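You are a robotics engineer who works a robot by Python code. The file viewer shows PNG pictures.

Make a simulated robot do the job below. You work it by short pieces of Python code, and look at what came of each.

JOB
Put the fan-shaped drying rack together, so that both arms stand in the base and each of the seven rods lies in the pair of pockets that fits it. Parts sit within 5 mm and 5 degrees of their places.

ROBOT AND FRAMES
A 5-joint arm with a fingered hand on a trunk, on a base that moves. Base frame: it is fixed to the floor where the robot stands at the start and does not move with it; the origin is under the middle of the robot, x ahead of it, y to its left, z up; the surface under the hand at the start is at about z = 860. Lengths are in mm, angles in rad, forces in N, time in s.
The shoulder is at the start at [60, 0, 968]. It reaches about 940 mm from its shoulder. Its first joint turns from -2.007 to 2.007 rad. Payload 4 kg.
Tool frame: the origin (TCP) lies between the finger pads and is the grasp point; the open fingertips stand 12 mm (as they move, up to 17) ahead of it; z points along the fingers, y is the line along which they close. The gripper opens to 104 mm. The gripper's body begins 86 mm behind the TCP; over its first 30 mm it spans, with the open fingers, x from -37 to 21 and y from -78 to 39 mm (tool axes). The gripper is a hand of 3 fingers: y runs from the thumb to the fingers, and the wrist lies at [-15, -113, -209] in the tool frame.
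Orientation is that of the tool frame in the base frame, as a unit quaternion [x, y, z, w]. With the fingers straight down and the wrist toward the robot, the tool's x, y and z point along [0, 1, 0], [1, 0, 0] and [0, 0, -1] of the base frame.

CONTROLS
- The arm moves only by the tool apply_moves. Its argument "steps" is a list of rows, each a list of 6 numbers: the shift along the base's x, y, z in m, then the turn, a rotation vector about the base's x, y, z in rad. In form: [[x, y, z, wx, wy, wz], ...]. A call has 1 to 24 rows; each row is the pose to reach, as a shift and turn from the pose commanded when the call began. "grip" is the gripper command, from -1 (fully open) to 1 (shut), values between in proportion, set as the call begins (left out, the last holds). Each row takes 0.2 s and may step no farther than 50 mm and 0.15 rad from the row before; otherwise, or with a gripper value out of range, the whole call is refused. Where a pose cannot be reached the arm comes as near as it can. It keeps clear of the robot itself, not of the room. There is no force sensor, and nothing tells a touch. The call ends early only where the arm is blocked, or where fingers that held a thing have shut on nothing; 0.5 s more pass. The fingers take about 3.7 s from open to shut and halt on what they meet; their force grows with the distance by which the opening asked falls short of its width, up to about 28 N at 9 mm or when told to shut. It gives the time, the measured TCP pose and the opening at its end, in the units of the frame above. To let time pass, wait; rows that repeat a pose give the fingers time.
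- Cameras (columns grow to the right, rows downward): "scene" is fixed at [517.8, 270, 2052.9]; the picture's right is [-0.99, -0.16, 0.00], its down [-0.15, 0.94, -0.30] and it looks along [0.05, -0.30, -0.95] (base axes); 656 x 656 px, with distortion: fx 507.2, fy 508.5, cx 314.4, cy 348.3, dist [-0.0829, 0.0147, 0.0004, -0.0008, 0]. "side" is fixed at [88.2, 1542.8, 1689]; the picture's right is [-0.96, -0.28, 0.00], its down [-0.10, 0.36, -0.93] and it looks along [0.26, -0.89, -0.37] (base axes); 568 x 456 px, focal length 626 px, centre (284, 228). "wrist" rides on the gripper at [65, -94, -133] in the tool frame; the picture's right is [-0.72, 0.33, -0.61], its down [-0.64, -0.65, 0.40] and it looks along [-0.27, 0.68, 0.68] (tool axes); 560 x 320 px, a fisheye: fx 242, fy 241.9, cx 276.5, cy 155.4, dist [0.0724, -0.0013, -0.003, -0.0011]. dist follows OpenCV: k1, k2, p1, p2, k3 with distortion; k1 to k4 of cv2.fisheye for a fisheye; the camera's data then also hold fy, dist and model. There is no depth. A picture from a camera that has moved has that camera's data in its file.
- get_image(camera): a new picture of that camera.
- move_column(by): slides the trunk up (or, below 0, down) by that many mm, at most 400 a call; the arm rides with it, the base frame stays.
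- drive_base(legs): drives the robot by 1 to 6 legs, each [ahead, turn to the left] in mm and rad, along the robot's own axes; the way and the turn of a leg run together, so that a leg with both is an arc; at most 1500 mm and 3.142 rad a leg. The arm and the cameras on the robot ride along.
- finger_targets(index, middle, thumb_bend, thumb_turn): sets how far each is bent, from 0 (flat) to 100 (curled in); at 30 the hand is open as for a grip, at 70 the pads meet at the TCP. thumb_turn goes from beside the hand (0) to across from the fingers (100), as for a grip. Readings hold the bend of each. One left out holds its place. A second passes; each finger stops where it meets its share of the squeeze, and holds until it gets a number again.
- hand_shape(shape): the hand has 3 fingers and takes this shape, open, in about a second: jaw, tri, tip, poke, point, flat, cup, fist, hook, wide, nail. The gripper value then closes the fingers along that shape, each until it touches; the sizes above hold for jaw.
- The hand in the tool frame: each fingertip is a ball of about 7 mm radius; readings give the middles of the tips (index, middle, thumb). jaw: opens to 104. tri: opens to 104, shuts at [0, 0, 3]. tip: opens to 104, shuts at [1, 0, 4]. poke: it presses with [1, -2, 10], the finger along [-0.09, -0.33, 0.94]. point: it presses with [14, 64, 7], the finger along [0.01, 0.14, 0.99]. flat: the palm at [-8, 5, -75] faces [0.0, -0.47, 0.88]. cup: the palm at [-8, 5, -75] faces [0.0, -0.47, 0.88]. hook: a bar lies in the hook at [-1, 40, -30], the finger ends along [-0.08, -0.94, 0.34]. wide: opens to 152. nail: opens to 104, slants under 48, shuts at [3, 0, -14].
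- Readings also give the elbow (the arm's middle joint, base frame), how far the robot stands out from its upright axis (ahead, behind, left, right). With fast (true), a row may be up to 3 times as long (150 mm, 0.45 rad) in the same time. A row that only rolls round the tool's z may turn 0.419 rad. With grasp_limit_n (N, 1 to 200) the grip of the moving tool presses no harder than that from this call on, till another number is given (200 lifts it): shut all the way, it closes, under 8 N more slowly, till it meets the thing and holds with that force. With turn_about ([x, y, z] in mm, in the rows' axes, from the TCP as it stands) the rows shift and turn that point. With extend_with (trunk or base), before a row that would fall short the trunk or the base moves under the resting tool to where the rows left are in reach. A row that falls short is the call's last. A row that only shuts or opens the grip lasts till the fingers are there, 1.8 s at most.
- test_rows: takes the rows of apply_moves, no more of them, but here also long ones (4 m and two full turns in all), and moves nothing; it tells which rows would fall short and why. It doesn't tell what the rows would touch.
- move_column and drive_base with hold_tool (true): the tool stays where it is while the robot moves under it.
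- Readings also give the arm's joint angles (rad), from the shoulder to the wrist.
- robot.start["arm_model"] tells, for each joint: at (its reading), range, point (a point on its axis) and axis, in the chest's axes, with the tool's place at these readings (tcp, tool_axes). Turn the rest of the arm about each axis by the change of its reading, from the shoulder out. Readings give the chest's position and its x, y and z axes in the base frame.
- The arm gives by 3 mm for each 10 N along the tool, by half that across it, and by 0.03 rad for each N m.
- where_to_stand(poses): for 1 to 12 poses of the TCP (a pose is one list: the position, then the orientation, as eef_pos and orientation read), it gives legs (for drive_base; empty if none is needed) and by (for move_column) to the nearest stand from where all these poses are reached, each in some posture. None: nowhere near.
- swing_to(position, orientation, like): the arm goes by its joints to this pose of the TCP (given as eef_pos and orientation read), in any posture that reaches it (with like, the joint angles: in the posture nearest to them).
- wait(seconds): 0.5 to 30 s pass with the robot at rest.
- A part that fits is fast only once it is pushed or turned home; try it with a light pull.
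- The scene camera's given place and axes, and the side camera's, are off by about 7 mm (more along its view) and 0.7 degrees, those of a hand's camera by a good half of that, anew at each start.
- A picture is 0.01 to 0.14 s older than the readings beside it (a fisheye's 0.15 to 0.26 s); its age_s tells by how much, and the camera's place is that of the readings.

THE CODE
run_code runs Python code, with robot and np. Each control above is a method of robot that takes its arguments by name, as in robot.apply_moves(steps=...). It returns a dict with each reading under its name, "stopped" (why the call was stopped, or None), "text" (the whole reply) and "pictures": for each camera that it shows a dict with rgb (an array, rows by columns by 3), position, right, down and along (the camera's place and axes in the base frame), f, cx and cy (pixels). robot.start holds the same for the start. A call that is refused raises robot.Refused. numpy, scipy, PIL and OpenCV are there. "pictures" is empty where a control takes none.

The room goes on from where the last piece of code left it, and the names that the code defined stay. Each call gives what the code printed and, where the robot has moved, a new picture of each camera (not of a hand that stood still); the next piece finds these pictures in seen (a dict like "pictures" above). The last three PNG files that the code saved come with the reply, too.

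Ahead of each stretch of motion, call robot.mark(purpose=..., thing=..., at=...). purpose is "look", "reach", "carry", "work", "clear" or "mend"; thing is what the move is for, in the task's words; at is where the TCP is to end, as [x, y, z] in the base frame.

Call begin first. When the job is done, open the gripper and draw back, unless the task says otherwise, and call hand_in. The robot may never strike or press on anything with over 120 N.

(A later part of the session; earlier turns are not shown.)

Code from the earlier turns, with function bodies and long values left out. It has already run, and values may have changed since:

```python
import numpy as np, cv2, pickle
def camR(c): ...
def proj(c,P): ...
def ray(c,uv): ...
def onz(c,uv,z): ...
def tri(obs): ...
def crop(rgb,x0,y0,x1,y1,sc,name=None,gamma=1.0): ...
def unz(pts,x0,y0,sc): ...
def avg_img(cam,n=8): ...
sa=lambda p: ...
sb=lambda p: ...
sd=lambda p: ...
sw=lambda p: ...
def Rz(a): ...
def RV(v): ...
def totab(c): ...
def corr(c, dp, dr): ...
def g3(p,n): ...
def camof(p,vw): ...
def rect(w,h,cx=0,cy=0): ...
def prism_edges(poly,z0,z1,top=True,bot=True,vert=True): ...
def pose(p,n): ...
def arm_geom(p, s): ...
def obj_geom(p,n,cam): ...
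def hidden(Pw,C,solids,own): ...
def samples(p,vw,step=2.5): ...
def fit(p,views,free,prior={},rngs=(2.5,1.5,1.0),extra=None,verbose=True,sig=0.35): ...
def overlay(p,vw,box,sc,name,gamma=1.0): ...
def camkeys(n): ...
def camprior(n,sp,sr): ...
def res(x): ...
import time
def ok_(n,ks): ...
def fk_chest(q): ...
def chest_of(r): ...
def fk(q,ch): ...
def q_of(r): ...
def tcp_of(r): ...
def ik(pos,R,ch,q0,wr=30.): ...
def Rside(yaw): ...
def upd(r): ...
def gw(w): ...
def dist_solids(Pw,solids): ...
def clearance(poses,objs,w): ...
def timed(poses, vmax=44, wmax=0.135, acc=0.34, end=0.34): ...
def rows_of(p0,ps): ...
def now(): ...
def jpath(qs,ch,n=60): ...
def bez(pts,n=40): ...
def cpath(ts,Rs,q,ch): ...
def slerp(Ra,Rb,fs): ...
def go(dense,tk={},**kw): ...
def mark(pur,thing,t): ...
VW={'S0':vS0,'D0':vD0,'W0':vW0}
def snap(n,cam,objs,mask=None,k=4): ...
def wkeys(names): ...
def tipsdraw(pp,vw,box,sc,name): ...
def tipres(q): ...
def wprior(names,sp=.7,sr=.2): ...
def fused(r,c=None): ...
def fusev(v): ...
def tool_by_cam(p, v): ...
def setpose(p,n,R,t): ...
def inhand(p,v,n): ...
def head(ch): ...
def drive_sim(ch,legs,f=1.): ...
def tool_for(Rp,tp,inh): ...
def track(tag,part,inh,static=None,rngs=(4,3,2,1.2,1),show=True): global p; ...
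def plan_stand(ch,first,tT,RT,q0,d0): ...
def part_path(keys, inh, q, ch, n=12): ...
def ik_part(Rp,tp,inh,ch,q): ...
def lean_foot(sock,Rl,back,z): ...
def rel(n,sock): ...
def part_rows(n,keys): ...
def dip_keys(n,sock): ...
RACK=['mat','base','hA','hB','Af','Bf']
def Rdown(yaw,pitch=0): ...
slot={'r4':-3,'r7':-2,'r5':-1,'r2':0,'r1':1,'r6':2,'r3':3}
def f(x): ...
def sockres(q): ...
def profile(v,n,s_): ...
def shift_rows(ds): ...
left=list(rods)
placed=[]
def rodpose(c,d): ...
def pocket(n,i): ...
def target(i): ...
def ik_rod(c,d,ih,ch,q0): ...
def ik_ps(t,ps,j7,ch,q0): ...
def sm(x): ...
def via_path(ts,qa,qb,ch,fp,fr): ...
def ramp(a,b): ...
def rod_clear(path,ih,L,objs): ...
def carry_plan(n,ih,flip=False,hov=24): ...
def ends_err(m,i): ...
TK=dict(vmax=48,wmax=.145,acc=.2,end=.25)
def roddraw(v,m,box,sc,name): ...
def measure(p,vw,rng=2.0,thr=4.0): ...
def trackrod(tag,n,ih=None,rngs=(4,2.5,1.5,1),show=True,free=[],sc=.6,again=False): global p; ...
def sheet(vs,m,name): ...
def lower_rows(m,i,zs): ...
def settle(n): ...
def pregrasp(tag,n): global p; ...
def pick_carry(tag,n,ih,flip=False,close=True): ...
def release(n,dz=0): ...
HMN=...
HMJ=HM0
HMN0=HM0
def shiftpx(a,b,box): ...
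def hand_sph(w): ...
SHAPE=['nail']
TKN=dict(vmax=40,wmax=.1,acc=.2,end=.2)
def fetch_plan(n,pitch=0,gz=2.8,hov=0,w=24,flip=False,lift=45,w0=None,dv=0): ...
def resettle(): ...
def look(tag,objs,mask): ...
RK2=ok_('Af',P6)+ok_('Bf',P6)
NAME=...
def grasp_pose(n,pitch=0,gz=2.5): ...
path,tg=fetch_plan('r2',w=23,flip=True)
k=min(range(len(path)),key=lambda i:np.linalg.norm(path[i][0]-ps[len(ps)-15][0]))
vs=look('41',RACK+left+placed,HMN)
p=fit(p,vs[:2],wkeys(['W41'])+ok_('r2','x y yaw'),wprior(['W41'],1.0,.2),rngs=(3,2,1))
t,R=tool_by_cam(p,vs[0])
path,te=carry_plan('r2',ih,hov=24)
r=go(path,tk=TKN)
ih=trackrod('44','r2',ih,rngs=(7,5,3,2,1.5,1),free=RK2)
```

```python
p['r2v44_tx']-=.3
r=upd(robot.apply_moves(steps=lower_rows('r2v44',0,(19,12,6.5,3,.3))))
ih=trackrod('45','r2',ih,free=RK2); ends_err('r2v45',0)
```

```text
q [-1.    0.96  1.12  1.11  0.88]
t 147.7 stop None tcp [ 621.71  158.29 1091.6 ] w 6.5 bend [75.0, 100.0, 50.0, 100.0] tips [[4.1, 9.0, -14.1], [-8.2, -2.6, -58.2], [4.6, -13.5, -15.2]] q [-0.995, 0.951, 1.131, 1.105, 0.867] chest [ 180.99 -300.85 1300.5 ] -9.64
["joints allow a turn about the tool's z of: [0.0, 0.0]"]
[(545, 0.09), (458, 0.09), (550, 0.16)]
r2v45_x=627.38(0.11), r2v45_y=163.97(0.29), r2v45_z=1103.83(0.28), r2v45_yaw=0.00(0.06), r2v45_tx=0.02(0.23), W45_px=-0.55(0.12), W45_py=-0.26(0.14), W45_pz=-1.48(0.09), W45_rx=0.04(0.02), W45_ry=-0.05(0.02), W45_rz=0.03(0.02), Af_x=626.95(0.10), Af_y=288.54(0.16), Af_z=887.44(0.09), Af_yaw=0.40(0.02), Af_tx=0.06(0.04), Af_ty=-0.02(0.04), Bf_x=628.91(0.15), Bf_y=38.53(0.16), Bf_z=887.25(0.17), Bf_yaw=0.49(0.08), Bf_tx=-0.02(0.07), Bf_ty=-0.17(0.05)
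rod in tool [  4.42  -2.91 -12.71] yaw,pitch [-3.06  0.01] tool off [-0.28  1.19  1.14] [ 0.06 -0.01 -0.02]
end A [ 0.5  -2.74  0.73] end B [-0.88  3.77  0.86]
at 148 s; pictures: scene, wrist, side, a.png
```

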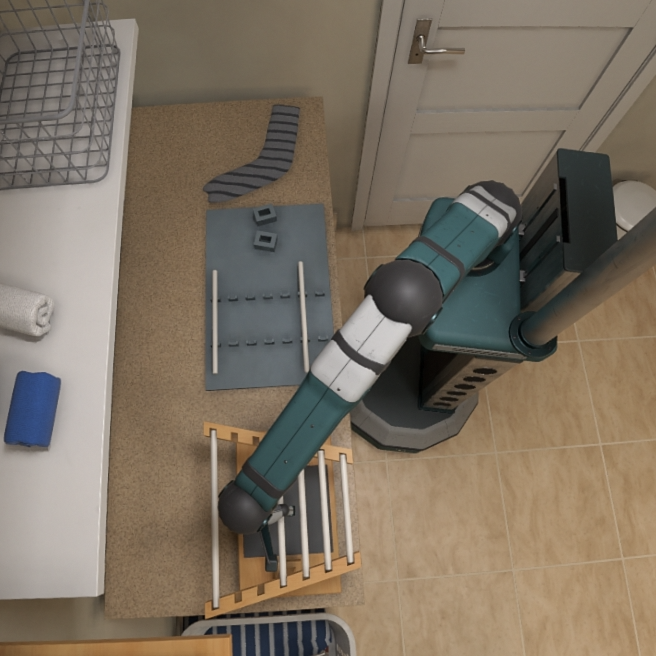

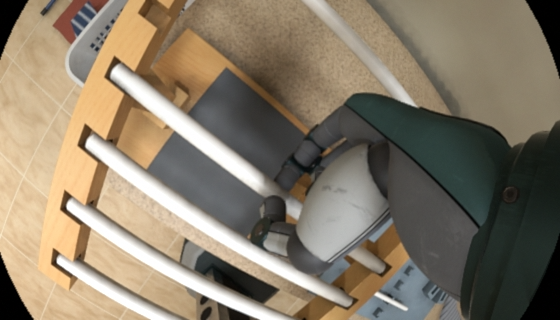

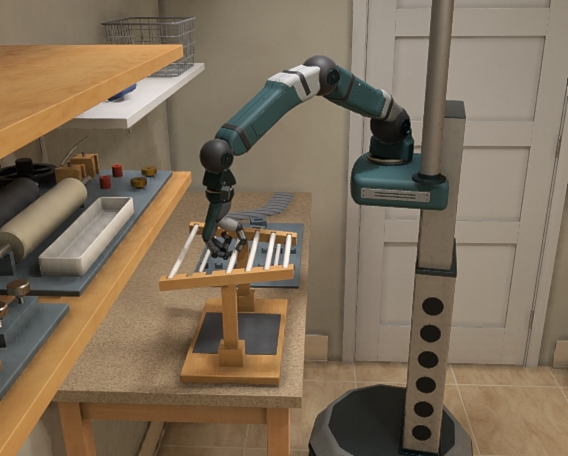

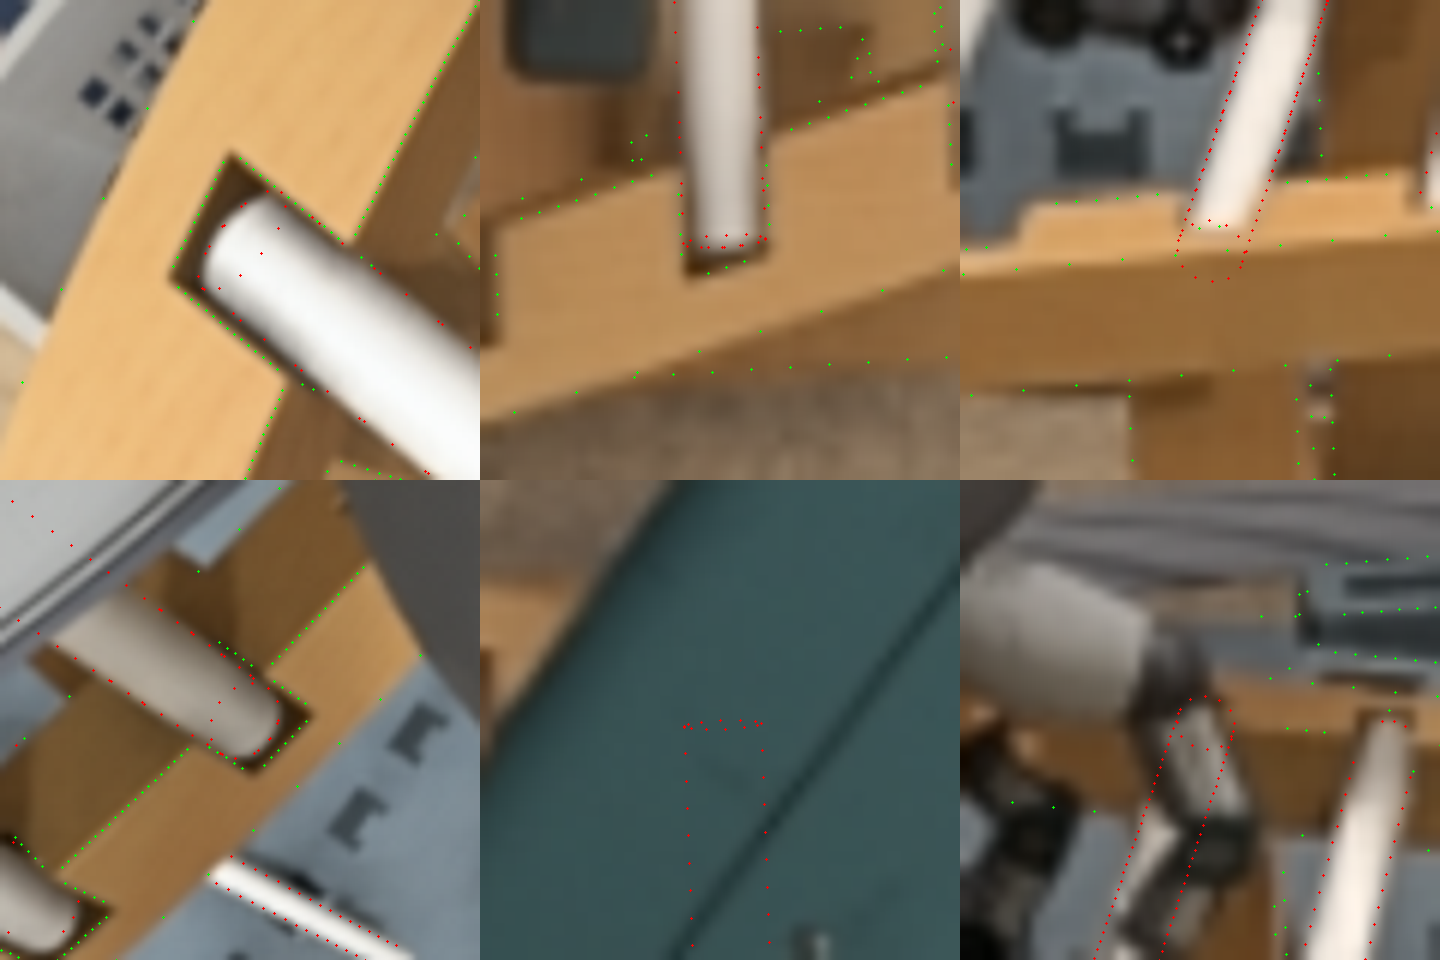

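```python
resettle(); q,ch=now(); mark('clear',NAME['r2'],fk(q,ch)[0])
r=upd(robot.apply_moves(steps=[[0]*6],grip=gw(27),grasp_limit_n=14)); settle('r2')
if r['width']<22: time.sleep(.8)
path,tg=fetch_plan('r1',gz=1.5,w=27)
k=min(range(len(path)),key=lambda i:abs(path[i][0][1]+90)); cl0=clearance(path[:k],['Af','Bf']+placed,27); print(cl0)
SHAPE[0]='jaw'; cl=clearance(path[k:k+12],RACK+placed,104); print(k,path[k][0],cl,clearance(path[-10:],RACK+left,22)); assert all(v[0]>20 for v in cl.values()) and all(v[0]>3 for v in cl0.values())
mark('reach',NAME['r1'],tg)
r=go(path[:k+1],tk=dict(TK,end=.34)); assert not r['stopped']
r=upd(robot.hand_shape(shape='jaw')); HM0=HMJ
tk2=dict(TK,vmax=34,acc=.3,end=.16); print(len(timed(path[k:],**tk2)))
r=go(path[k:],tk=tk2,grip=gw(22))
ih=pregrasp('46','r1')
```

```text
t 149.1 stop None tcp [ 621.79  158.17 1091.5 ] w 28.3 bend [71.0, 94.0, 50.0, 100.0] tips [[1.5, 20.4, -13.9], [-8.5, -4.2, -47.6], [2.0, -22.5, -15.3]] q [-0.995, 0.951, 1.131, 1.105, 0.869] chest [ 180.97 -300.95 1300.5 ] -9.64
["joints allow a turn about the tool's z of: [0.0, 0.0]"]
grasp [ 788.01 -290.41  891.4 ] [-0.18  1.05  1.85 -0.4   0.  ] [-0.  0. -0.] [-0.01 -0.   -0.01]
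rows 18 {'r1': (11.6, 25, 13), 'mat': (28.9, 25, 8), 'table': (37.4, 25, 8)} start {'r7p': (46.3, 0, 12), 'r5p': (15.3, 0, 13), 'r3p': (28.6, 6, 6), 'r2p': (4.5, 0, 13), 'Bf': (35.0, 17, 7)} q4max 2.0
{'r7p': (46.3, 0, 12), 'r5p': (15.3, 0, 13), 'r3p': (28.6, 6, 6), 'r2p': (4.5, 0, 13), 'Bf': (35.0, 17, 7)}
27 [ 678.16  -90.2  1155.14] {} {'r1': (5.6, 9, 13), 'mat': (10.9, 9, 8), 'table': (19.4, 9, 8)}
t 151.3 stop None tcp [ 678.92  -91.39 1155.8 ] w 28.3 bend [71.0, 93.0, 50.0, 100.0] tips [[1.5, 20.4, -13.9], [-8.1, -3.5, -47.4], [2.1, -20.7, -14.4]] q [-0.576, 0.483, 1.761, 0.794, 0.438] chest [ 181.79 -300.93 1300.  ] -9.64
["joints allow a turn about the tool's z of: [0.0, 0.0]"]
t 152.2 stop None tcp [ 678.92  -91.39 1155.7 ] w 94.9 bend [33.0, 36.0, 33.0, 98.0] tips [[5.5, 54.1, 4.3], [-10.7, 50.7, 3.9], [1.9, -57.0, 1.8]] q [-0.576, 0.483, 1.761, 0.796, 0.438] chest [ 181.62 -300.79 1300.  ] -9.65
16
t 155.8 stop None tcp [ 788.96 -289.94  889.8 ] w 21.5 bend [62.0, 62.0, 62.0, 100.0] tips [[5.5, 17.7, 4.0], [-11.4, 17.8, 3.7], [0.1, -19.3, 2.5]] q [-0.178, 1.054, 1.845, -0.401, -0.002] chest [ 181.5  -300.86 1300.  ] -9.64
["joints allow a turn about the tool's z of: [0.0, 0.0]"]
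[(48, 0.03)]
W46_px=1.05(0.66), W46_py=-0.37(0.58), W46_pz=-1.65(0.25), W46_rx=-0.03(0.16), W46_ry=0.14(0.16), W46_rz=-0.06(0.06)
rod in tool [-3.78 -1.63  2.26] [ 0.   -0.22] tool off [-0.45 -0.46  2.14] tool [ 788.15 -290.71  892.14]
at 156 s; pictures: scene, wrist, side, b.png
```

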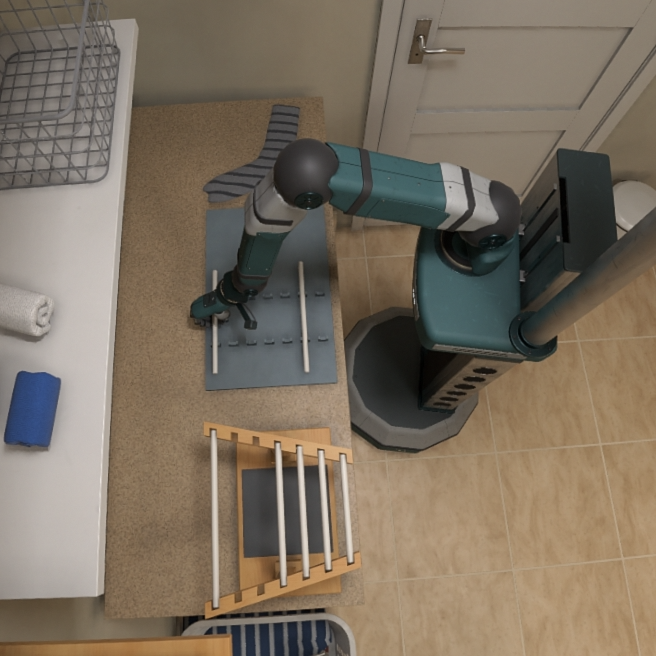

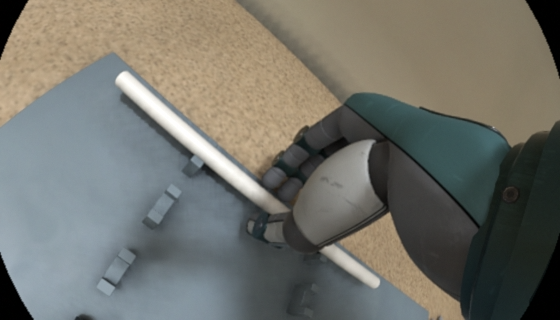

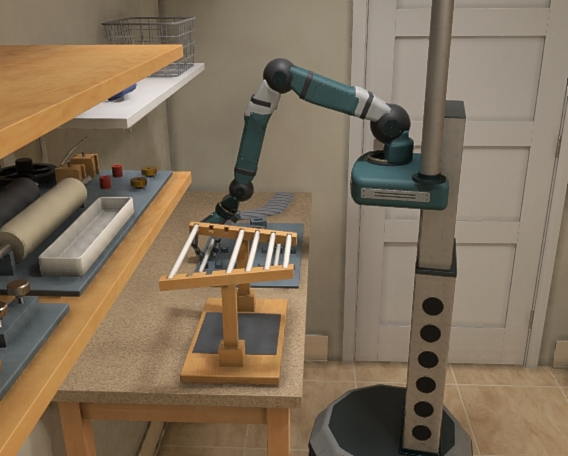

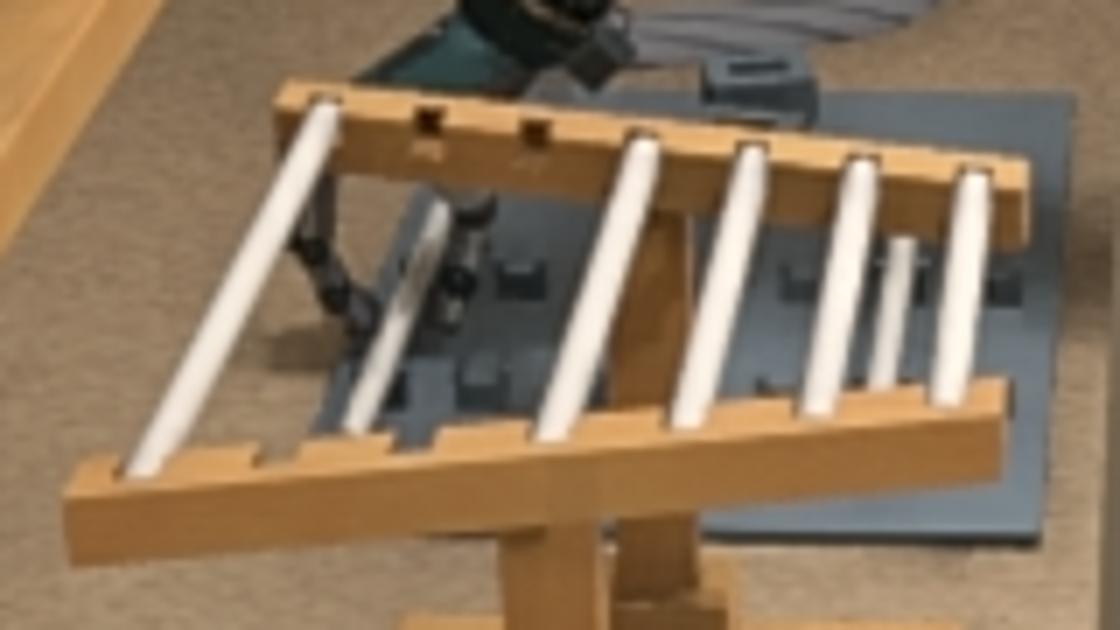

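```python
r=upd(robot.apply_moves(steps=[[0]*6],grip=1)); assert 1.5<r['width']<10
left.remove('r1'); ih=(ih[0],np.array([ih[1][0],-1.3,0.7]))
path,te=carry_plan('r1',ih,hov=22)
cl=rod_clear(path[6:],ih,269,['Af','Bf']+placed); assert all(v[0]>8 for v in cl.values()),cl
print(clearance([(te,path[-1][1])],placed,23))
mark('carry',NAME['r1'],te)
r=go(path,tk=TK)
ih=trackrod('47','r1',ih,rngs=(7,5,3,2,1.5,1),free=RK2,sc=1.); ends_err('r1v47',1)
```

```text
t 157.3 stop None tcp [ 788.81 -289.7   890.  ] w 6.2 bend [68.0, 68.0, 67.0, 100.0] tips [[5.0, 10.3, 3.8], [-11.4, 10.5, 3.7], [-0.1, -12.2, 3.1]] q [-0.178, 1.052, 1.845, -0.401, -0.002] chest [ 181.59 -300.88 1300.  ] -9.64
["joints allow a turn about the tool's z of: [0.0, 0.0]"]
rows 17 qh [-0.95  1.03  0.88  1.23  0.78] rod {'Bf': (9.5, 52), 'r3p': (40.1, 24), 'Af': (9.5, 52), 'r2p': (32.0, 52)} hand {'mat': (9.5, 0, 8), 'table': (18.0, 0, 8), 'white': (58.4, 32, 0), 'Bf': (37.8, 39, 9), 'r3p': (22.5, 52, 6), 'r2p': (25.3, 52, 13)} q4max 1.94
{'r5p': (50.9, 0, 13), 'r3p': (9.2, 0, 6), 'r2p': (11.2, 0, 13)}
t 161.2 stop None tcp [ 669.81  167.03 1126.2 ] w 5.8 bend [68.0, 68.0, 67.0, 100.0] tips [[6.5, 9.0, 3.9], [-9.9, 9.4, 3.3], [-0.1, -12.2, 3.1]] q [-0.953, 1.026, 0.885, 1.234, 0.782] chest [ 181.64 -300.69 1300.  ] -9.64
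["joints allow a turn about the tool's z of: [0.0, 0.0]"]
[(632, 0.08), (393, 0.1), (558, 0.16)]
r1v47_x=666.92(0.11), r1v47_y=164.76(0.27), r1v47_z=1126.47(0.28), r1v47_yaw=-0.73(0.04), r1v47_tx=-0.17(0.20), W47_px=-0.80(0.13), W47_py=-0.16(0.15), W47_pz=-1.02(0.10), W47_rx=-0.02(0.02), W47_ry=-0.00(0.02), W47_rz=0.01(0.02), Af_x=626.96(0.11), Af_y=288.57(0.15), Af_z=887.44(0.08), Af_yaw=0.43(0.03), Af_tx=0.10(0.04), Af_ty=-0.06(0.04), Bf_x=628.92(0.14), Bf_y=38.57(0.16), Bf_z=887.00(0.16), Bf_yaw=0.41(0.07), Bf_tx=0.12(0.07), Bf_ty=0.01(0.05)
rod in tool [-3.44 -1.7   0.99] yaw,pitch [ 0.69 -0.48] tool off [-0.56  0.92  0.74] [-0.01  0.01 -0.01]
end A [ 1.94 -2.2  22.88] end B [-3.8   4.84 24.2 ]
at 161 s; pictures: scene, wrist, side, a.png
```

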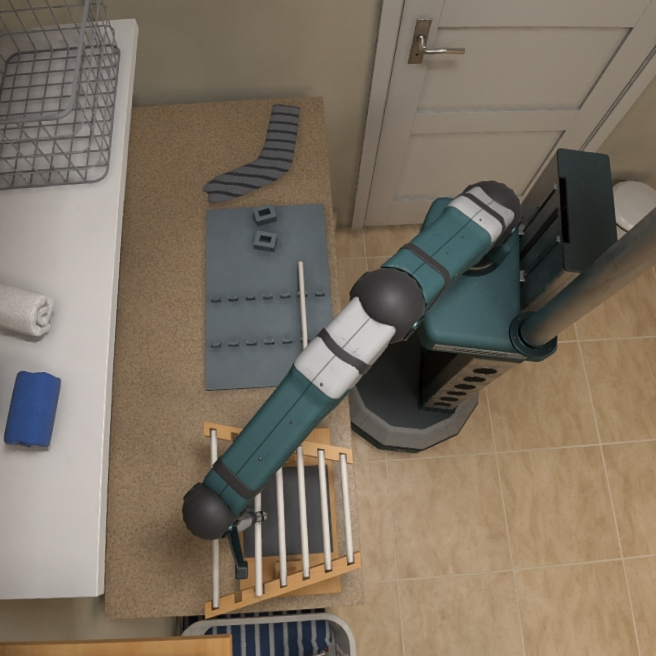

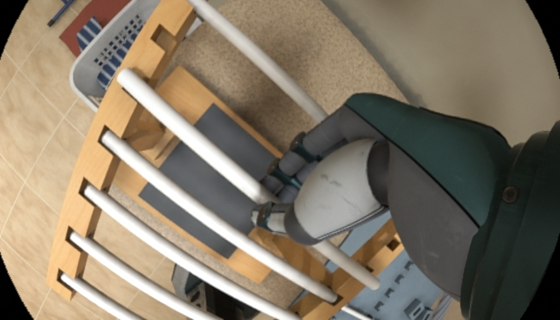

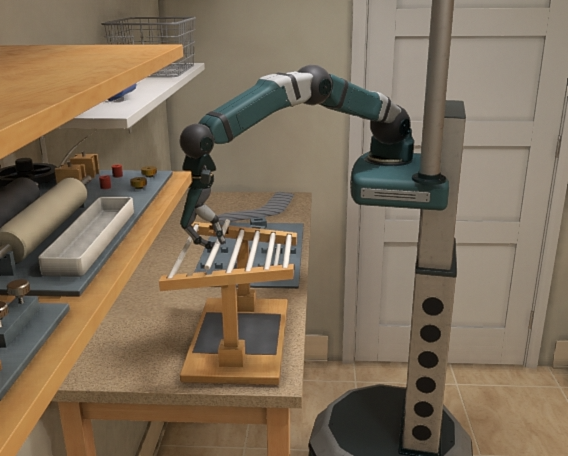

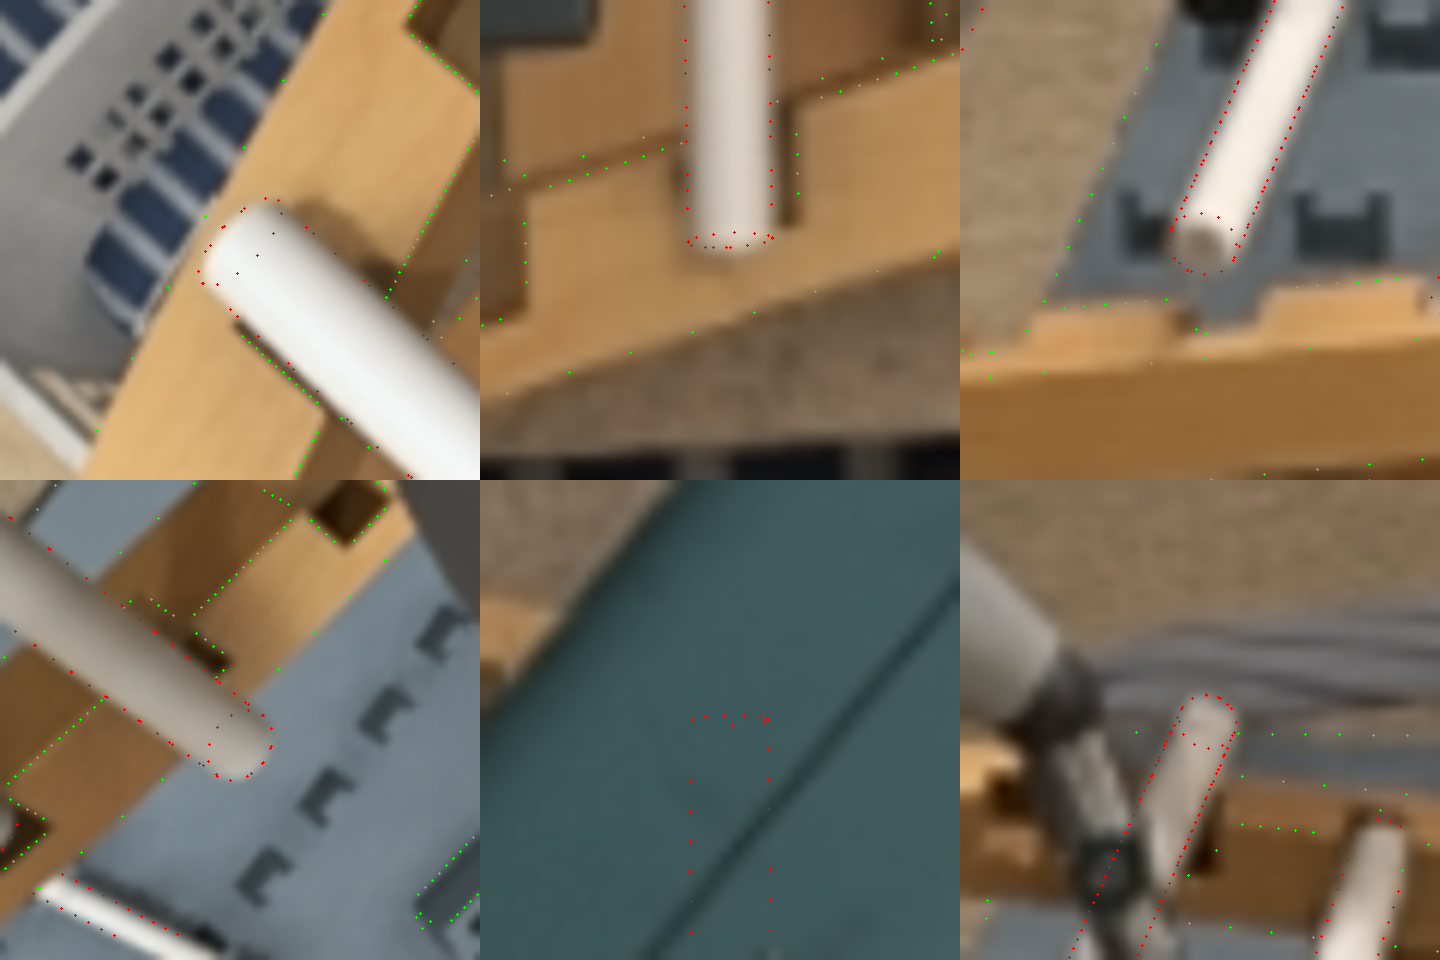

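```python
r=upd(robot.apply_moves(steps=lower_rows('r1v47',1,(19,13,7.5,3.2,.3))))
ih=trackrod('48','r1',ih,free=RK2); ends_err('r1v48',1)
```

```text
q [-0.95  1.05  0.91  1.18  0.76]
t 162.5 stop None tcp [ 670.4   166.49 1102.6 ] w 5.8 bend [68.0, 68.0, 67.0, 100.0] tips [[6.5, 9.0, 3.9], [-9.9, 9.4, 3.3], [-0.1, -12.2, 3.1]] q [-0.951, 1.051, 0.904, 1.187, 0.757] chest [ 181.66 -300.59 1300.  ] -9.64
["joints allow a turn about the tool's z of: [0.0, 0.0]"]
[(640, 0.09), (401, 0.1), (556, 0.16)]
r1v48_x=667.96(0.11), r1v48_y=163.82(0.32), r1v48_z=1104.80(0.29), r1v48_yaw=0.59(0.05), r1v48_tx=-0.06(0.22), W48_px=0.12(0.12), W48_py=-0.28(0.15), W48_pz=-2.25(0.10), W48_rx=0.07(0.02), W48_ry=-0.02(0.02), W48_rz=0.02(0.03), Af_x=626.99(0.10), Af_y=288.58(0.15), Af_z=887.45(0.08), Af_yaw=0.43(0.03), Af_tx=0.10(0.04), Af_ty=-0.07(0.04), Bf_x=628.92(0.14), Bf_y=38.55(0.16), Bf_z=887.13(0.16), Bf_yaw=0.41(0.07), Bf_tx=0.10(0.07), Bf_ty=0.01(0.05)
rod in tool [-3.28 -1.73  0.94] yaw,pitch [ 0.74 -0.41] tool off [0.09 0.87 2.09] [ 0.07 -0.04  0.  ]
end A [-0.07 -3.12  1.45] end B [0.3  3.78 2.14]
at 163 s; pictures: scene, wrist, side, a.png
```

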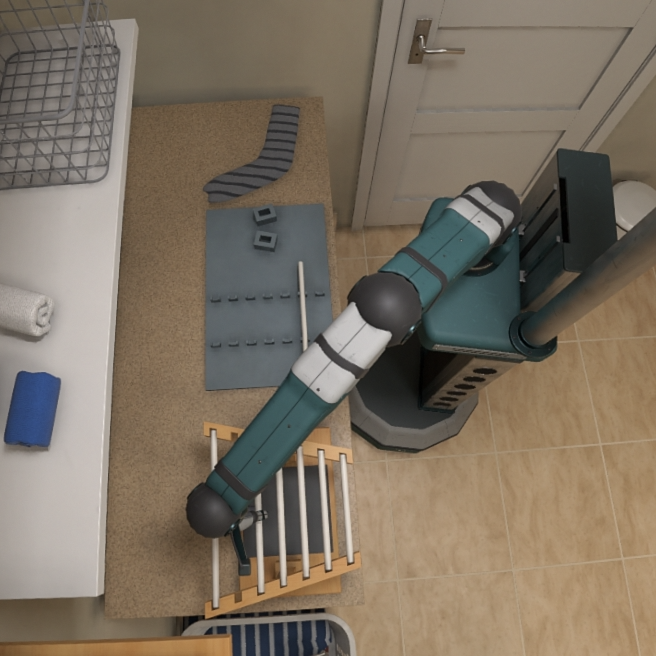

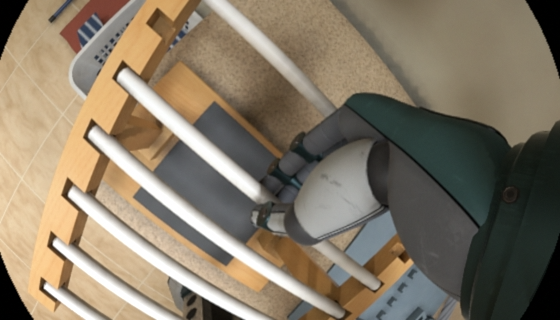

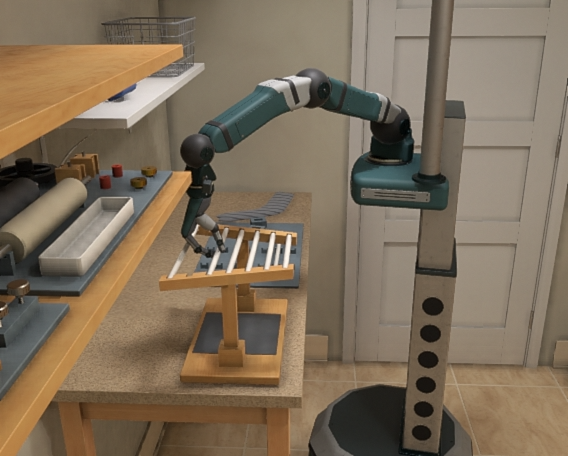

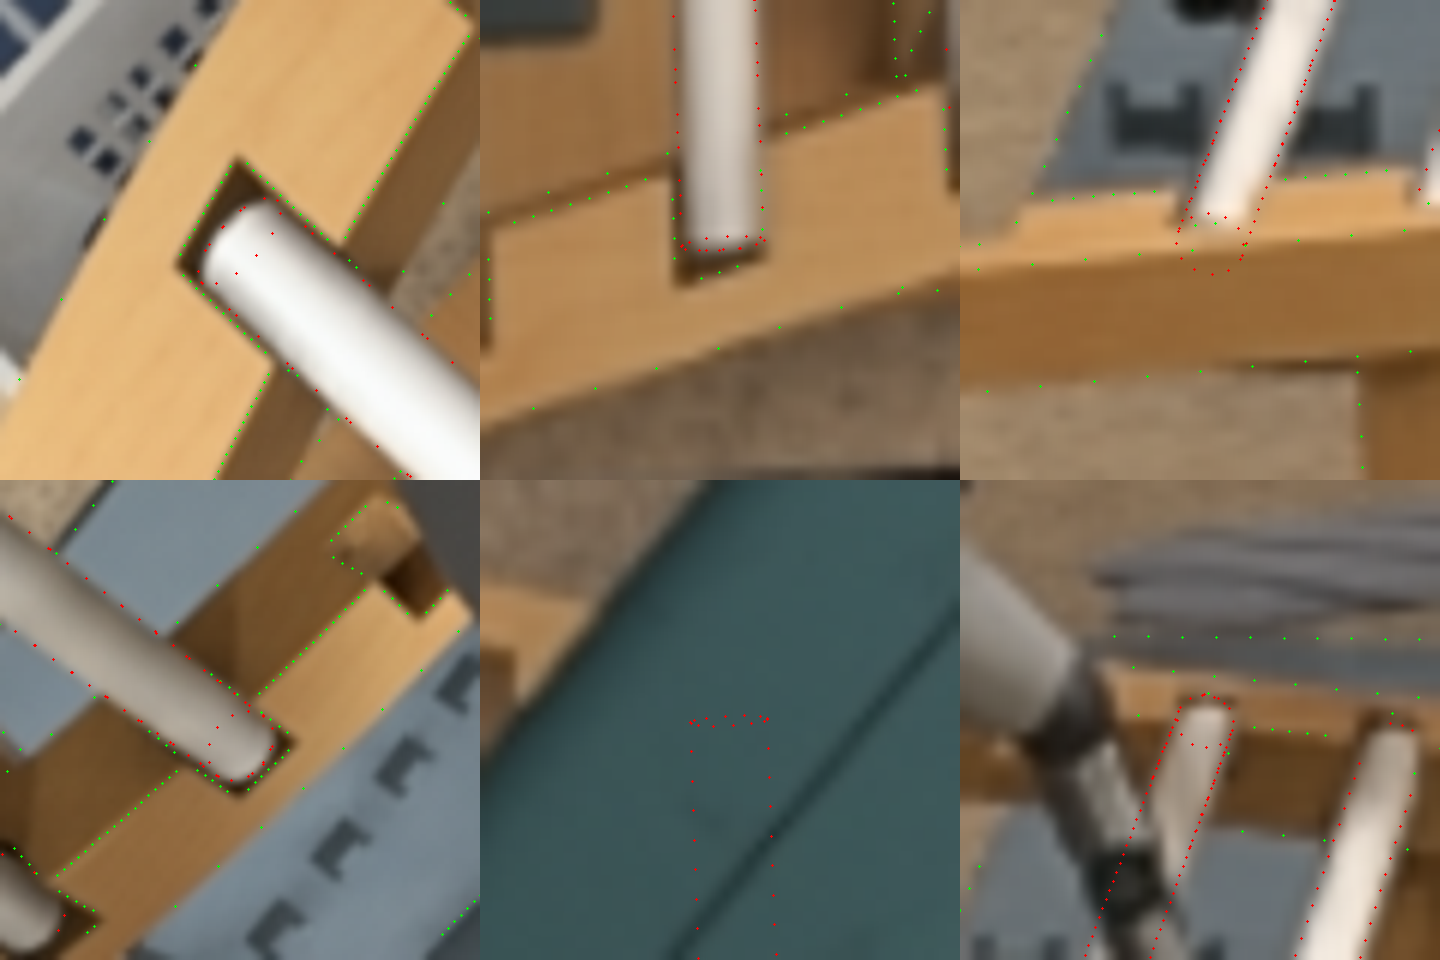

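```python
resettle(); release('r1',-1.2)
p['r6_yaw']=.4; p['r6_x']=567.2; p['r6_y']=-295.4
path,tg=fetch_plan('r6',pitch=3,gz=1.5,w=23)
cl0=clearance(path[:30],['Af','Bf']+placed,23); assert all(v[0]>1.5 for v in cl0.values())
mark('reach',NAME['r6'],tg)
r=go(path,tk=dict(TK,end=.2))
ih=pregrasp('49','r6')
```

```text
t 163.8 stop None tcp [ 670.21  165.61 1101.2 ] w 24.1 bend [61.0, 61.0, 61.0, 100.0] tips [[5.5, 19.1, 3.4], [-10.2, 19.1, 3.3], [0.5, -20.2, 3.0]] q [-0.949, 1.047, 0.915, 1.18, 0.757] chest [ 181.54 -300.67 1300.  ] -9.64
["joints allow a turn about the tool's z of: [0.0, 0.0]"]
grasp [ 568.76 -293.43  890.84] [-0.18  1.    2.47 -0.92  0.  ] [-0.  0. -0.] [-0.01 -0.   -0.01]
rows 18 {'r6': (5.9, 24, 13), 'mat': (9.3, 25, 8), 'table': (17.9, 25, 8)} start {'r5p': (51.7, 0, 13), 'r3p': (2.6, 3, 6), 'r2p': (11.8, 0, 13), 'r1p': (2.3, 1, 13), 'Bf': (35.9, 17, 9)} q4max 2.55
t 167.9 stop None tcp [ 567.33 -293.61  891.  ] w 24.1 bend [61.0, 61.0, 61.0, 100.0] tips [[5.5, 19.1, 3.4], [-10.2, 19.1, 3.3], [0.5, -20.2, 3.0]] q [-0.173, 0.995, 2.478, -0.929, 0.0] chest [ 181.52 -300.76 1300.  ] -9.65
["joints allow a turn about the tool's z of: [0.0, 0.0]"]
[(72, 0.09)]
W49_px=0.38(0.54), W49_py=-0.18(0.52), W49_pz=-0.67(0.25), W49_rx=0.07(0.14), W49_ry=-0.13(0.11), W49_rz=0.12(0.06)
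rod in tool [-2.23 -0.37  2.38] [-0.09  0.24] tool off [-0.18  0.47  0.56] tool [ 567.68 -293.18  891.8 ]
at 168 s; pictures: scene, wrist, side, b.png
```

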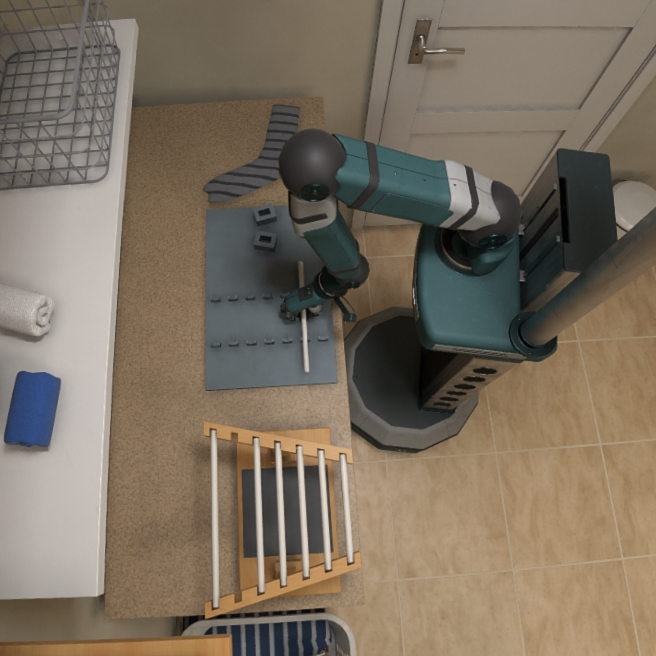

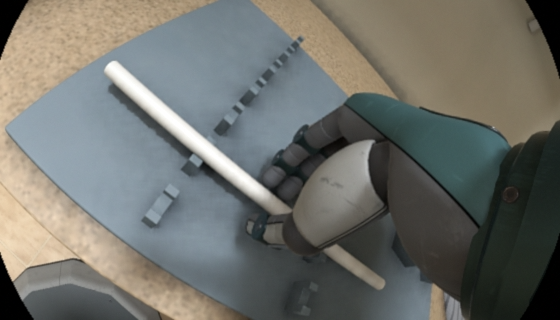

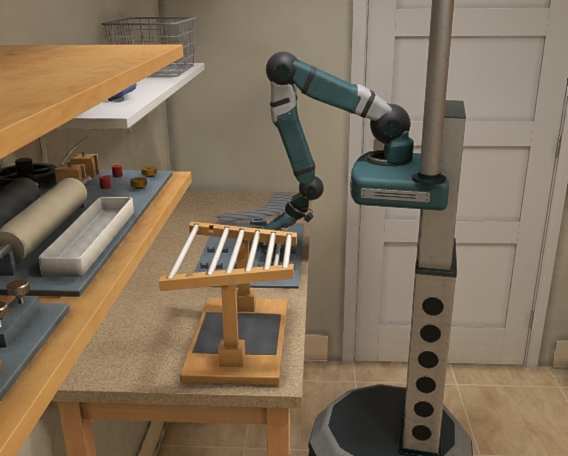

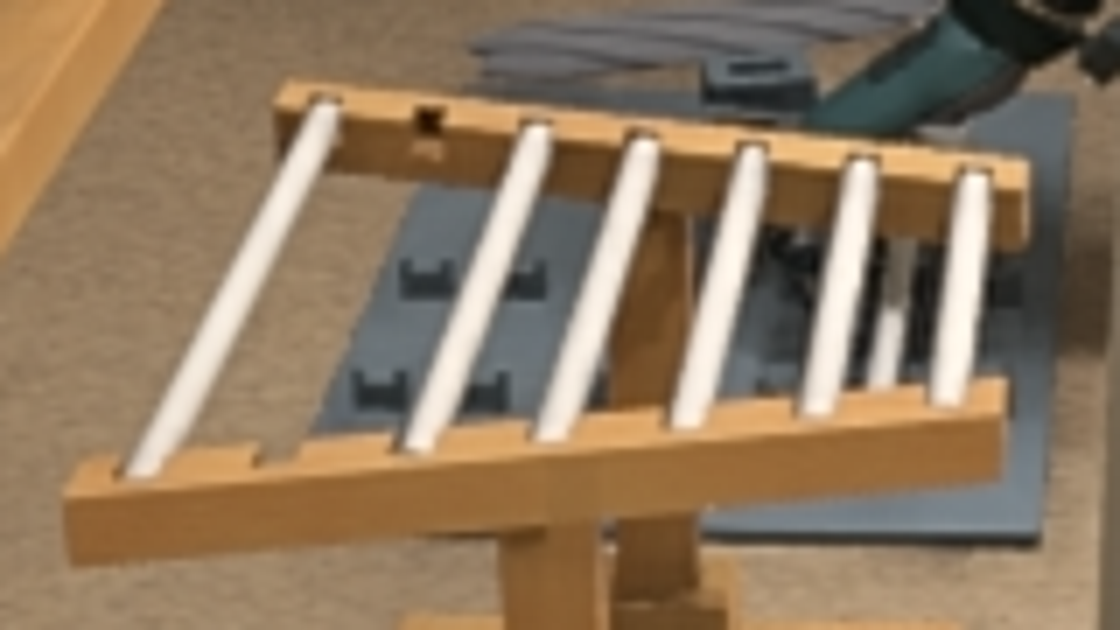

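```python
import inspect
q,ch=now(); print(q,ch,head(ch)); o=fk(q,ch); print(len(o)); print(o[0],o[1]); print([np.shape(x) for x in o])
print('ih',ih)
for i in range(-3,4): print(i,target(i))
print(RACK,RK2,slot,left,placed)
print(pose(p,'r6'))
for m in RACK: print(m,pose(p,m)[1])
print(robot.start['arm_model'])
print(ik(o[0],o[1],ch,q))
print(ik_ps(o[0],2.496,0,ch,q))
import dis
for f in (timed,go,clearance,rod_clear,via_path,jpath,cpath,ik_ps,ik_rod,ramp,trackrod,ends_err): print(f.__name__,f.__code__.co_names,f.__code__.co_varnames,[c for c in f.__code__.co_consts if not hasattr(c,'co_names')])
```

```text
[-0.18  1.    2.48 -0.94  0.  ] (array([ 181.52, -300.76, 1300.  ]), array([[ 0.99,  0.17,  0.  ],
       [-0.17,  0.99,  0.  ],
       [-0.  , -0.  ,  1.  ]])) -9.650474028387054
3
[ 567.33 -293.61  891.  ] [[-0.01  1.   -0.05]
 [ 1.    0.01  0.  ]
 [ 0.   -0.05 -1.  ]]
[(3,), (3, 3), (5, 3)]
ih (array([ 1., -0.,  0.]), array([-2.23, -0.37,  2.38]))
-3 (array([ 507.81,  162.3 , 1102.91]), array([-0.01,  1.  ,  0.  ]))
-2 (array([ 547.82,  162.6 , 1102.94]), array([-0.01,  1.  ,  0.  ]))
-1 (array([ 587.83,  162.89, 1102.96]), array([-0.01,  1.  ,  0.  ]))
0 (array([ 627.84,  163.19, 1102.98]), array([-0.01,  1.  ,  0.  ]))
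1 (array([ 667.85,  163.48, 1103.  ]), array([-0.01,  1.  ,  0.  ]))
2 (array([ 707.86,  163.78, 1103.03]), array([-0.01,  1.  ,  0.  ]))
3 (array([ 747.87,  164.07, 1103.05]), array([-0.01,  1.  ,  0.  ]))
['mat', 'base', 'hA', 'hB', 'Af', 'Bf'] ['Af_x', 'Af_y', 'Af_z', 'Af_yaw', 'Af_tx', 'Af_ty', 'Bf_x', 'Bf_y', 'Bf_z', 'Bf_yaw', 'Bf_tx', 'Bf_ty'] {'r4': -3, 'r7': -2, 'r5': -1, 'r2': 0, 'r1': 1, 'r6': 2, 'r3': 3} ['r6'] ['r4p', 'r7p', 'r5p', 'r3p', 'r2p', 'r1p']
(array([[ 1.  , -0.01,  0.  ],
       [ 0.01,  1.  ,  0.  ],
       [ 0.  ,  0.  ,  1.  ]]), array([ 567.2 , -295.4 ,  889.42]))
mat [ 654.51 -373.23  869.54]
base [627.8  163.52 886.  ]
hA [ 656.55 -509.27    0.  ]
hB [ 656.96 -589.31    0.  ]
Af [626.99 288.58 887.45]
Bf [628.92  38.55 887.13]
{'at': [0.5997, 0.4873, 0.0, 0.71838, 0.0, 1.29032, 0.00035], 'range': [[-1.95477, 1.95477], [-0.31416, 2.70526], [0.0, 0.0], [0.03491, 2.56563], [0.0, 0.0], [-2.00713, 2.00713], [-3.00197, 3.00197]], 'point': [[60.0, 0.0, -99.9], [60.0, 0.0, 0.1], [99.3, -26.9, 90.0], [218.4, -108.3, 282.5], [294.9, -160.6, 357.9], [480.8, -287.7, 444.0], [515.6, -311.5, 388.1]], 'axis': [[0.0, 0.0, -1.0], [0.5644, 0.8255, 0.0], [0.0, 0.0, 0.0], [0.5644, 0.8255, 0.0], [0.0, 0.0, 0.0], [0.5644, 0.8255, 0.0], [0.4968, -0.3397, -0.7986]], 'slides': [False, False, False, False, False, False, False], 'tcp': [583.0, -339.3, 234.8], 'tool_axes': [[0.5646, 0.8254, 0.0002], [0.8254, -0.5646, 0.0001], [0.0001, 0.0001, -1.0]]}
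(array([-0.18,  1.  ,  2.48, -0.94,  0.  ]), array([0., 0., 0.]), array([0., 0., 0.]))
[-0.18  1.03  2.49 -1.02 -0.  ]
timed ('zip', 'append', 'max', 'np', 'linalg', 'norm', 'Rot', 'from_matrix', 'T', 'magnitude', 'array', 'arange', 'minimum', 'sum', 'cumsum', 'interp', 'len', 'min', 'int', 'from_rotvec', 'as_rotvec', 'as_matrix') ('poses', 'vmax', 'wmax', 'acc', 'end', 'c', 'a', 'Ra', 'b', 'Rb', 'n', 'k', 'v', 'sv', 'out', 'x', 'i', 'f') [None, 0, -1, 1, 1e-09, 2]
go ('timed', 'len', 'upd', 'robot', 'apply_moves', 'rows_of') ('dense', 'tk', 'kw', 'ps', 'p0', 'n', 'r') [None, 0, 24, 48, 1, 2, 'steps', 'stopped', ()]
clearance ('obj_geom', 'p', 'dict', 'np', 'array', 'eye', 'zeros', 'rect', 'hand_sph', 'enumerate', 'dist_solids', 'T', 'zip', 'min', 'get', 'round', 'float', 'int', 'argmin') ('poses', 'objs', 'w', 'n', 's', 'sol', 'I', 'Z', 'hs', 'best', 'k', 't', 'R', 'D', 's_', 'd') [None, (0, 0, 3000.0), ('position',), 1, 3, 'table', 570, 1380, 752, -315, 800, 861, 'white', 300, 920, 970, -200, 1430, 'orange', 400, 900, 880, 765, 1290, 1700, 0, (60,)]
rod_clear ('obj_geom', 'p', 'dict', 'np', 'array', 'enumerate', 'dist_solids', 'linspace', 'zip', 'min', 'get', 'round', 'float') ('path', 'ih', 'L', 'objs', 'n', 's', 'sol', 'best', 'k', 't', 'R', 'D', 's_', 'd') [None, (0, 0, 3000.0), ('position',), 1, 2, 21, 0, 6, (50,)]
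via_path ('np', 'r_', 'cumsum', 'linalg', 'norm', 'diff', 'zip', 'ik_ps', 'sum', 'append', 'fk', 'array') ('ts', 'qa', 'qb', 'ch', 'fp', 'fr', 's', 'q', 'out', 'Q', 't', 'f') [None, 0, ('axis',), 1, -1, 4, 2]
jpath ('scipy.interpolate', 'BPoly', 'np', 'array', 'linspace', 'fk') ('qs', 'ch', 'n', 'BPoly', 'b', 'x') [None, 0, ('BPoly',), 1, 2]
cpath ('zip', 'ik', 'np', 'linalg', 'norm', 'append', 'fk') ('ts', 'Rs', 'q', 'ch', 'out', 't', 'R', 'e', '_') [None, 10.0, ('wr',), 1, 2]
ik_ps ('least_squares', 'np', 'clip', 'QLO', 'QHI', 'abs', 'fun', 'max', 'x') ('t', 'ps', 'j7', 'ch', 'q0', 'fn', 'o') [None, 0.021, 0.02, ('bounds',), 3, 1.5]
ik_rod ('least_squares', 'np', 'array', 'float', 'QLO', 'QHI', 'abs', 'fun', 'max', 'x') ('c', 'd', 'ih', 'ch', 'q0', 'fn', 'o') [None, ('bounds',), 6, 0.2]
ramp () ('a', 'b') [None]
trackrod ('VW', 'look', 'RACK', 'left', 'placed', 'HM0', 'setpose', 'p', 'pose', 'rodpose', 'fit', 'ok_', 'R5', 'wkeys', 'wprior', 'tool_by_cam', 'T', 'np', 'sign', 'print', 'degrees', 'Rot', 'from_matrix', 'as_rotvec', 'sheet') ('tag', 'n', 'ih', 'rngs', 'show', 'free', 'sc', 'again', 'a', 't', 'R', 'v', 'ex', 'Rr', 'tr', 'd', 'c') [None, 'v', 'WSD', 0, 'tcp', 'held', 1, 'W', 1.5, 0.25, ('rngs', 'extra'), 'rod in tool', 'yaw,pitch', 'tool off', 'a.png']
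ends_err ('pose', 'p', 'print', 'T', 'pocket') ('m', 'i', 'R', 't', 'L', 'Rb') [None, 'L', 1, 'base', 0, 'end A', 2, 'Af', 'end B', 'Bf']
at 168 s; pictures: none, as the robot has not moved
```

```python
from PIL import Image
ims=[robot.get_image(camera=c)['pictures'][c]['rgb'] for c in ('scene','side','wrist')]
Image.fromarray(ims[0]).resize((1100,1100),Image.LANCZOS).save('a.png');Image.fromarray(ims[1]).resize((1136,912),Image.LANCZOS).save('b.png');Image.fromarray(ims[2]).resize((1120,640),Image.LANCZOS).save('c.png')
```

```text
at 168 s; pictures: a.png, b.png, c.png
```

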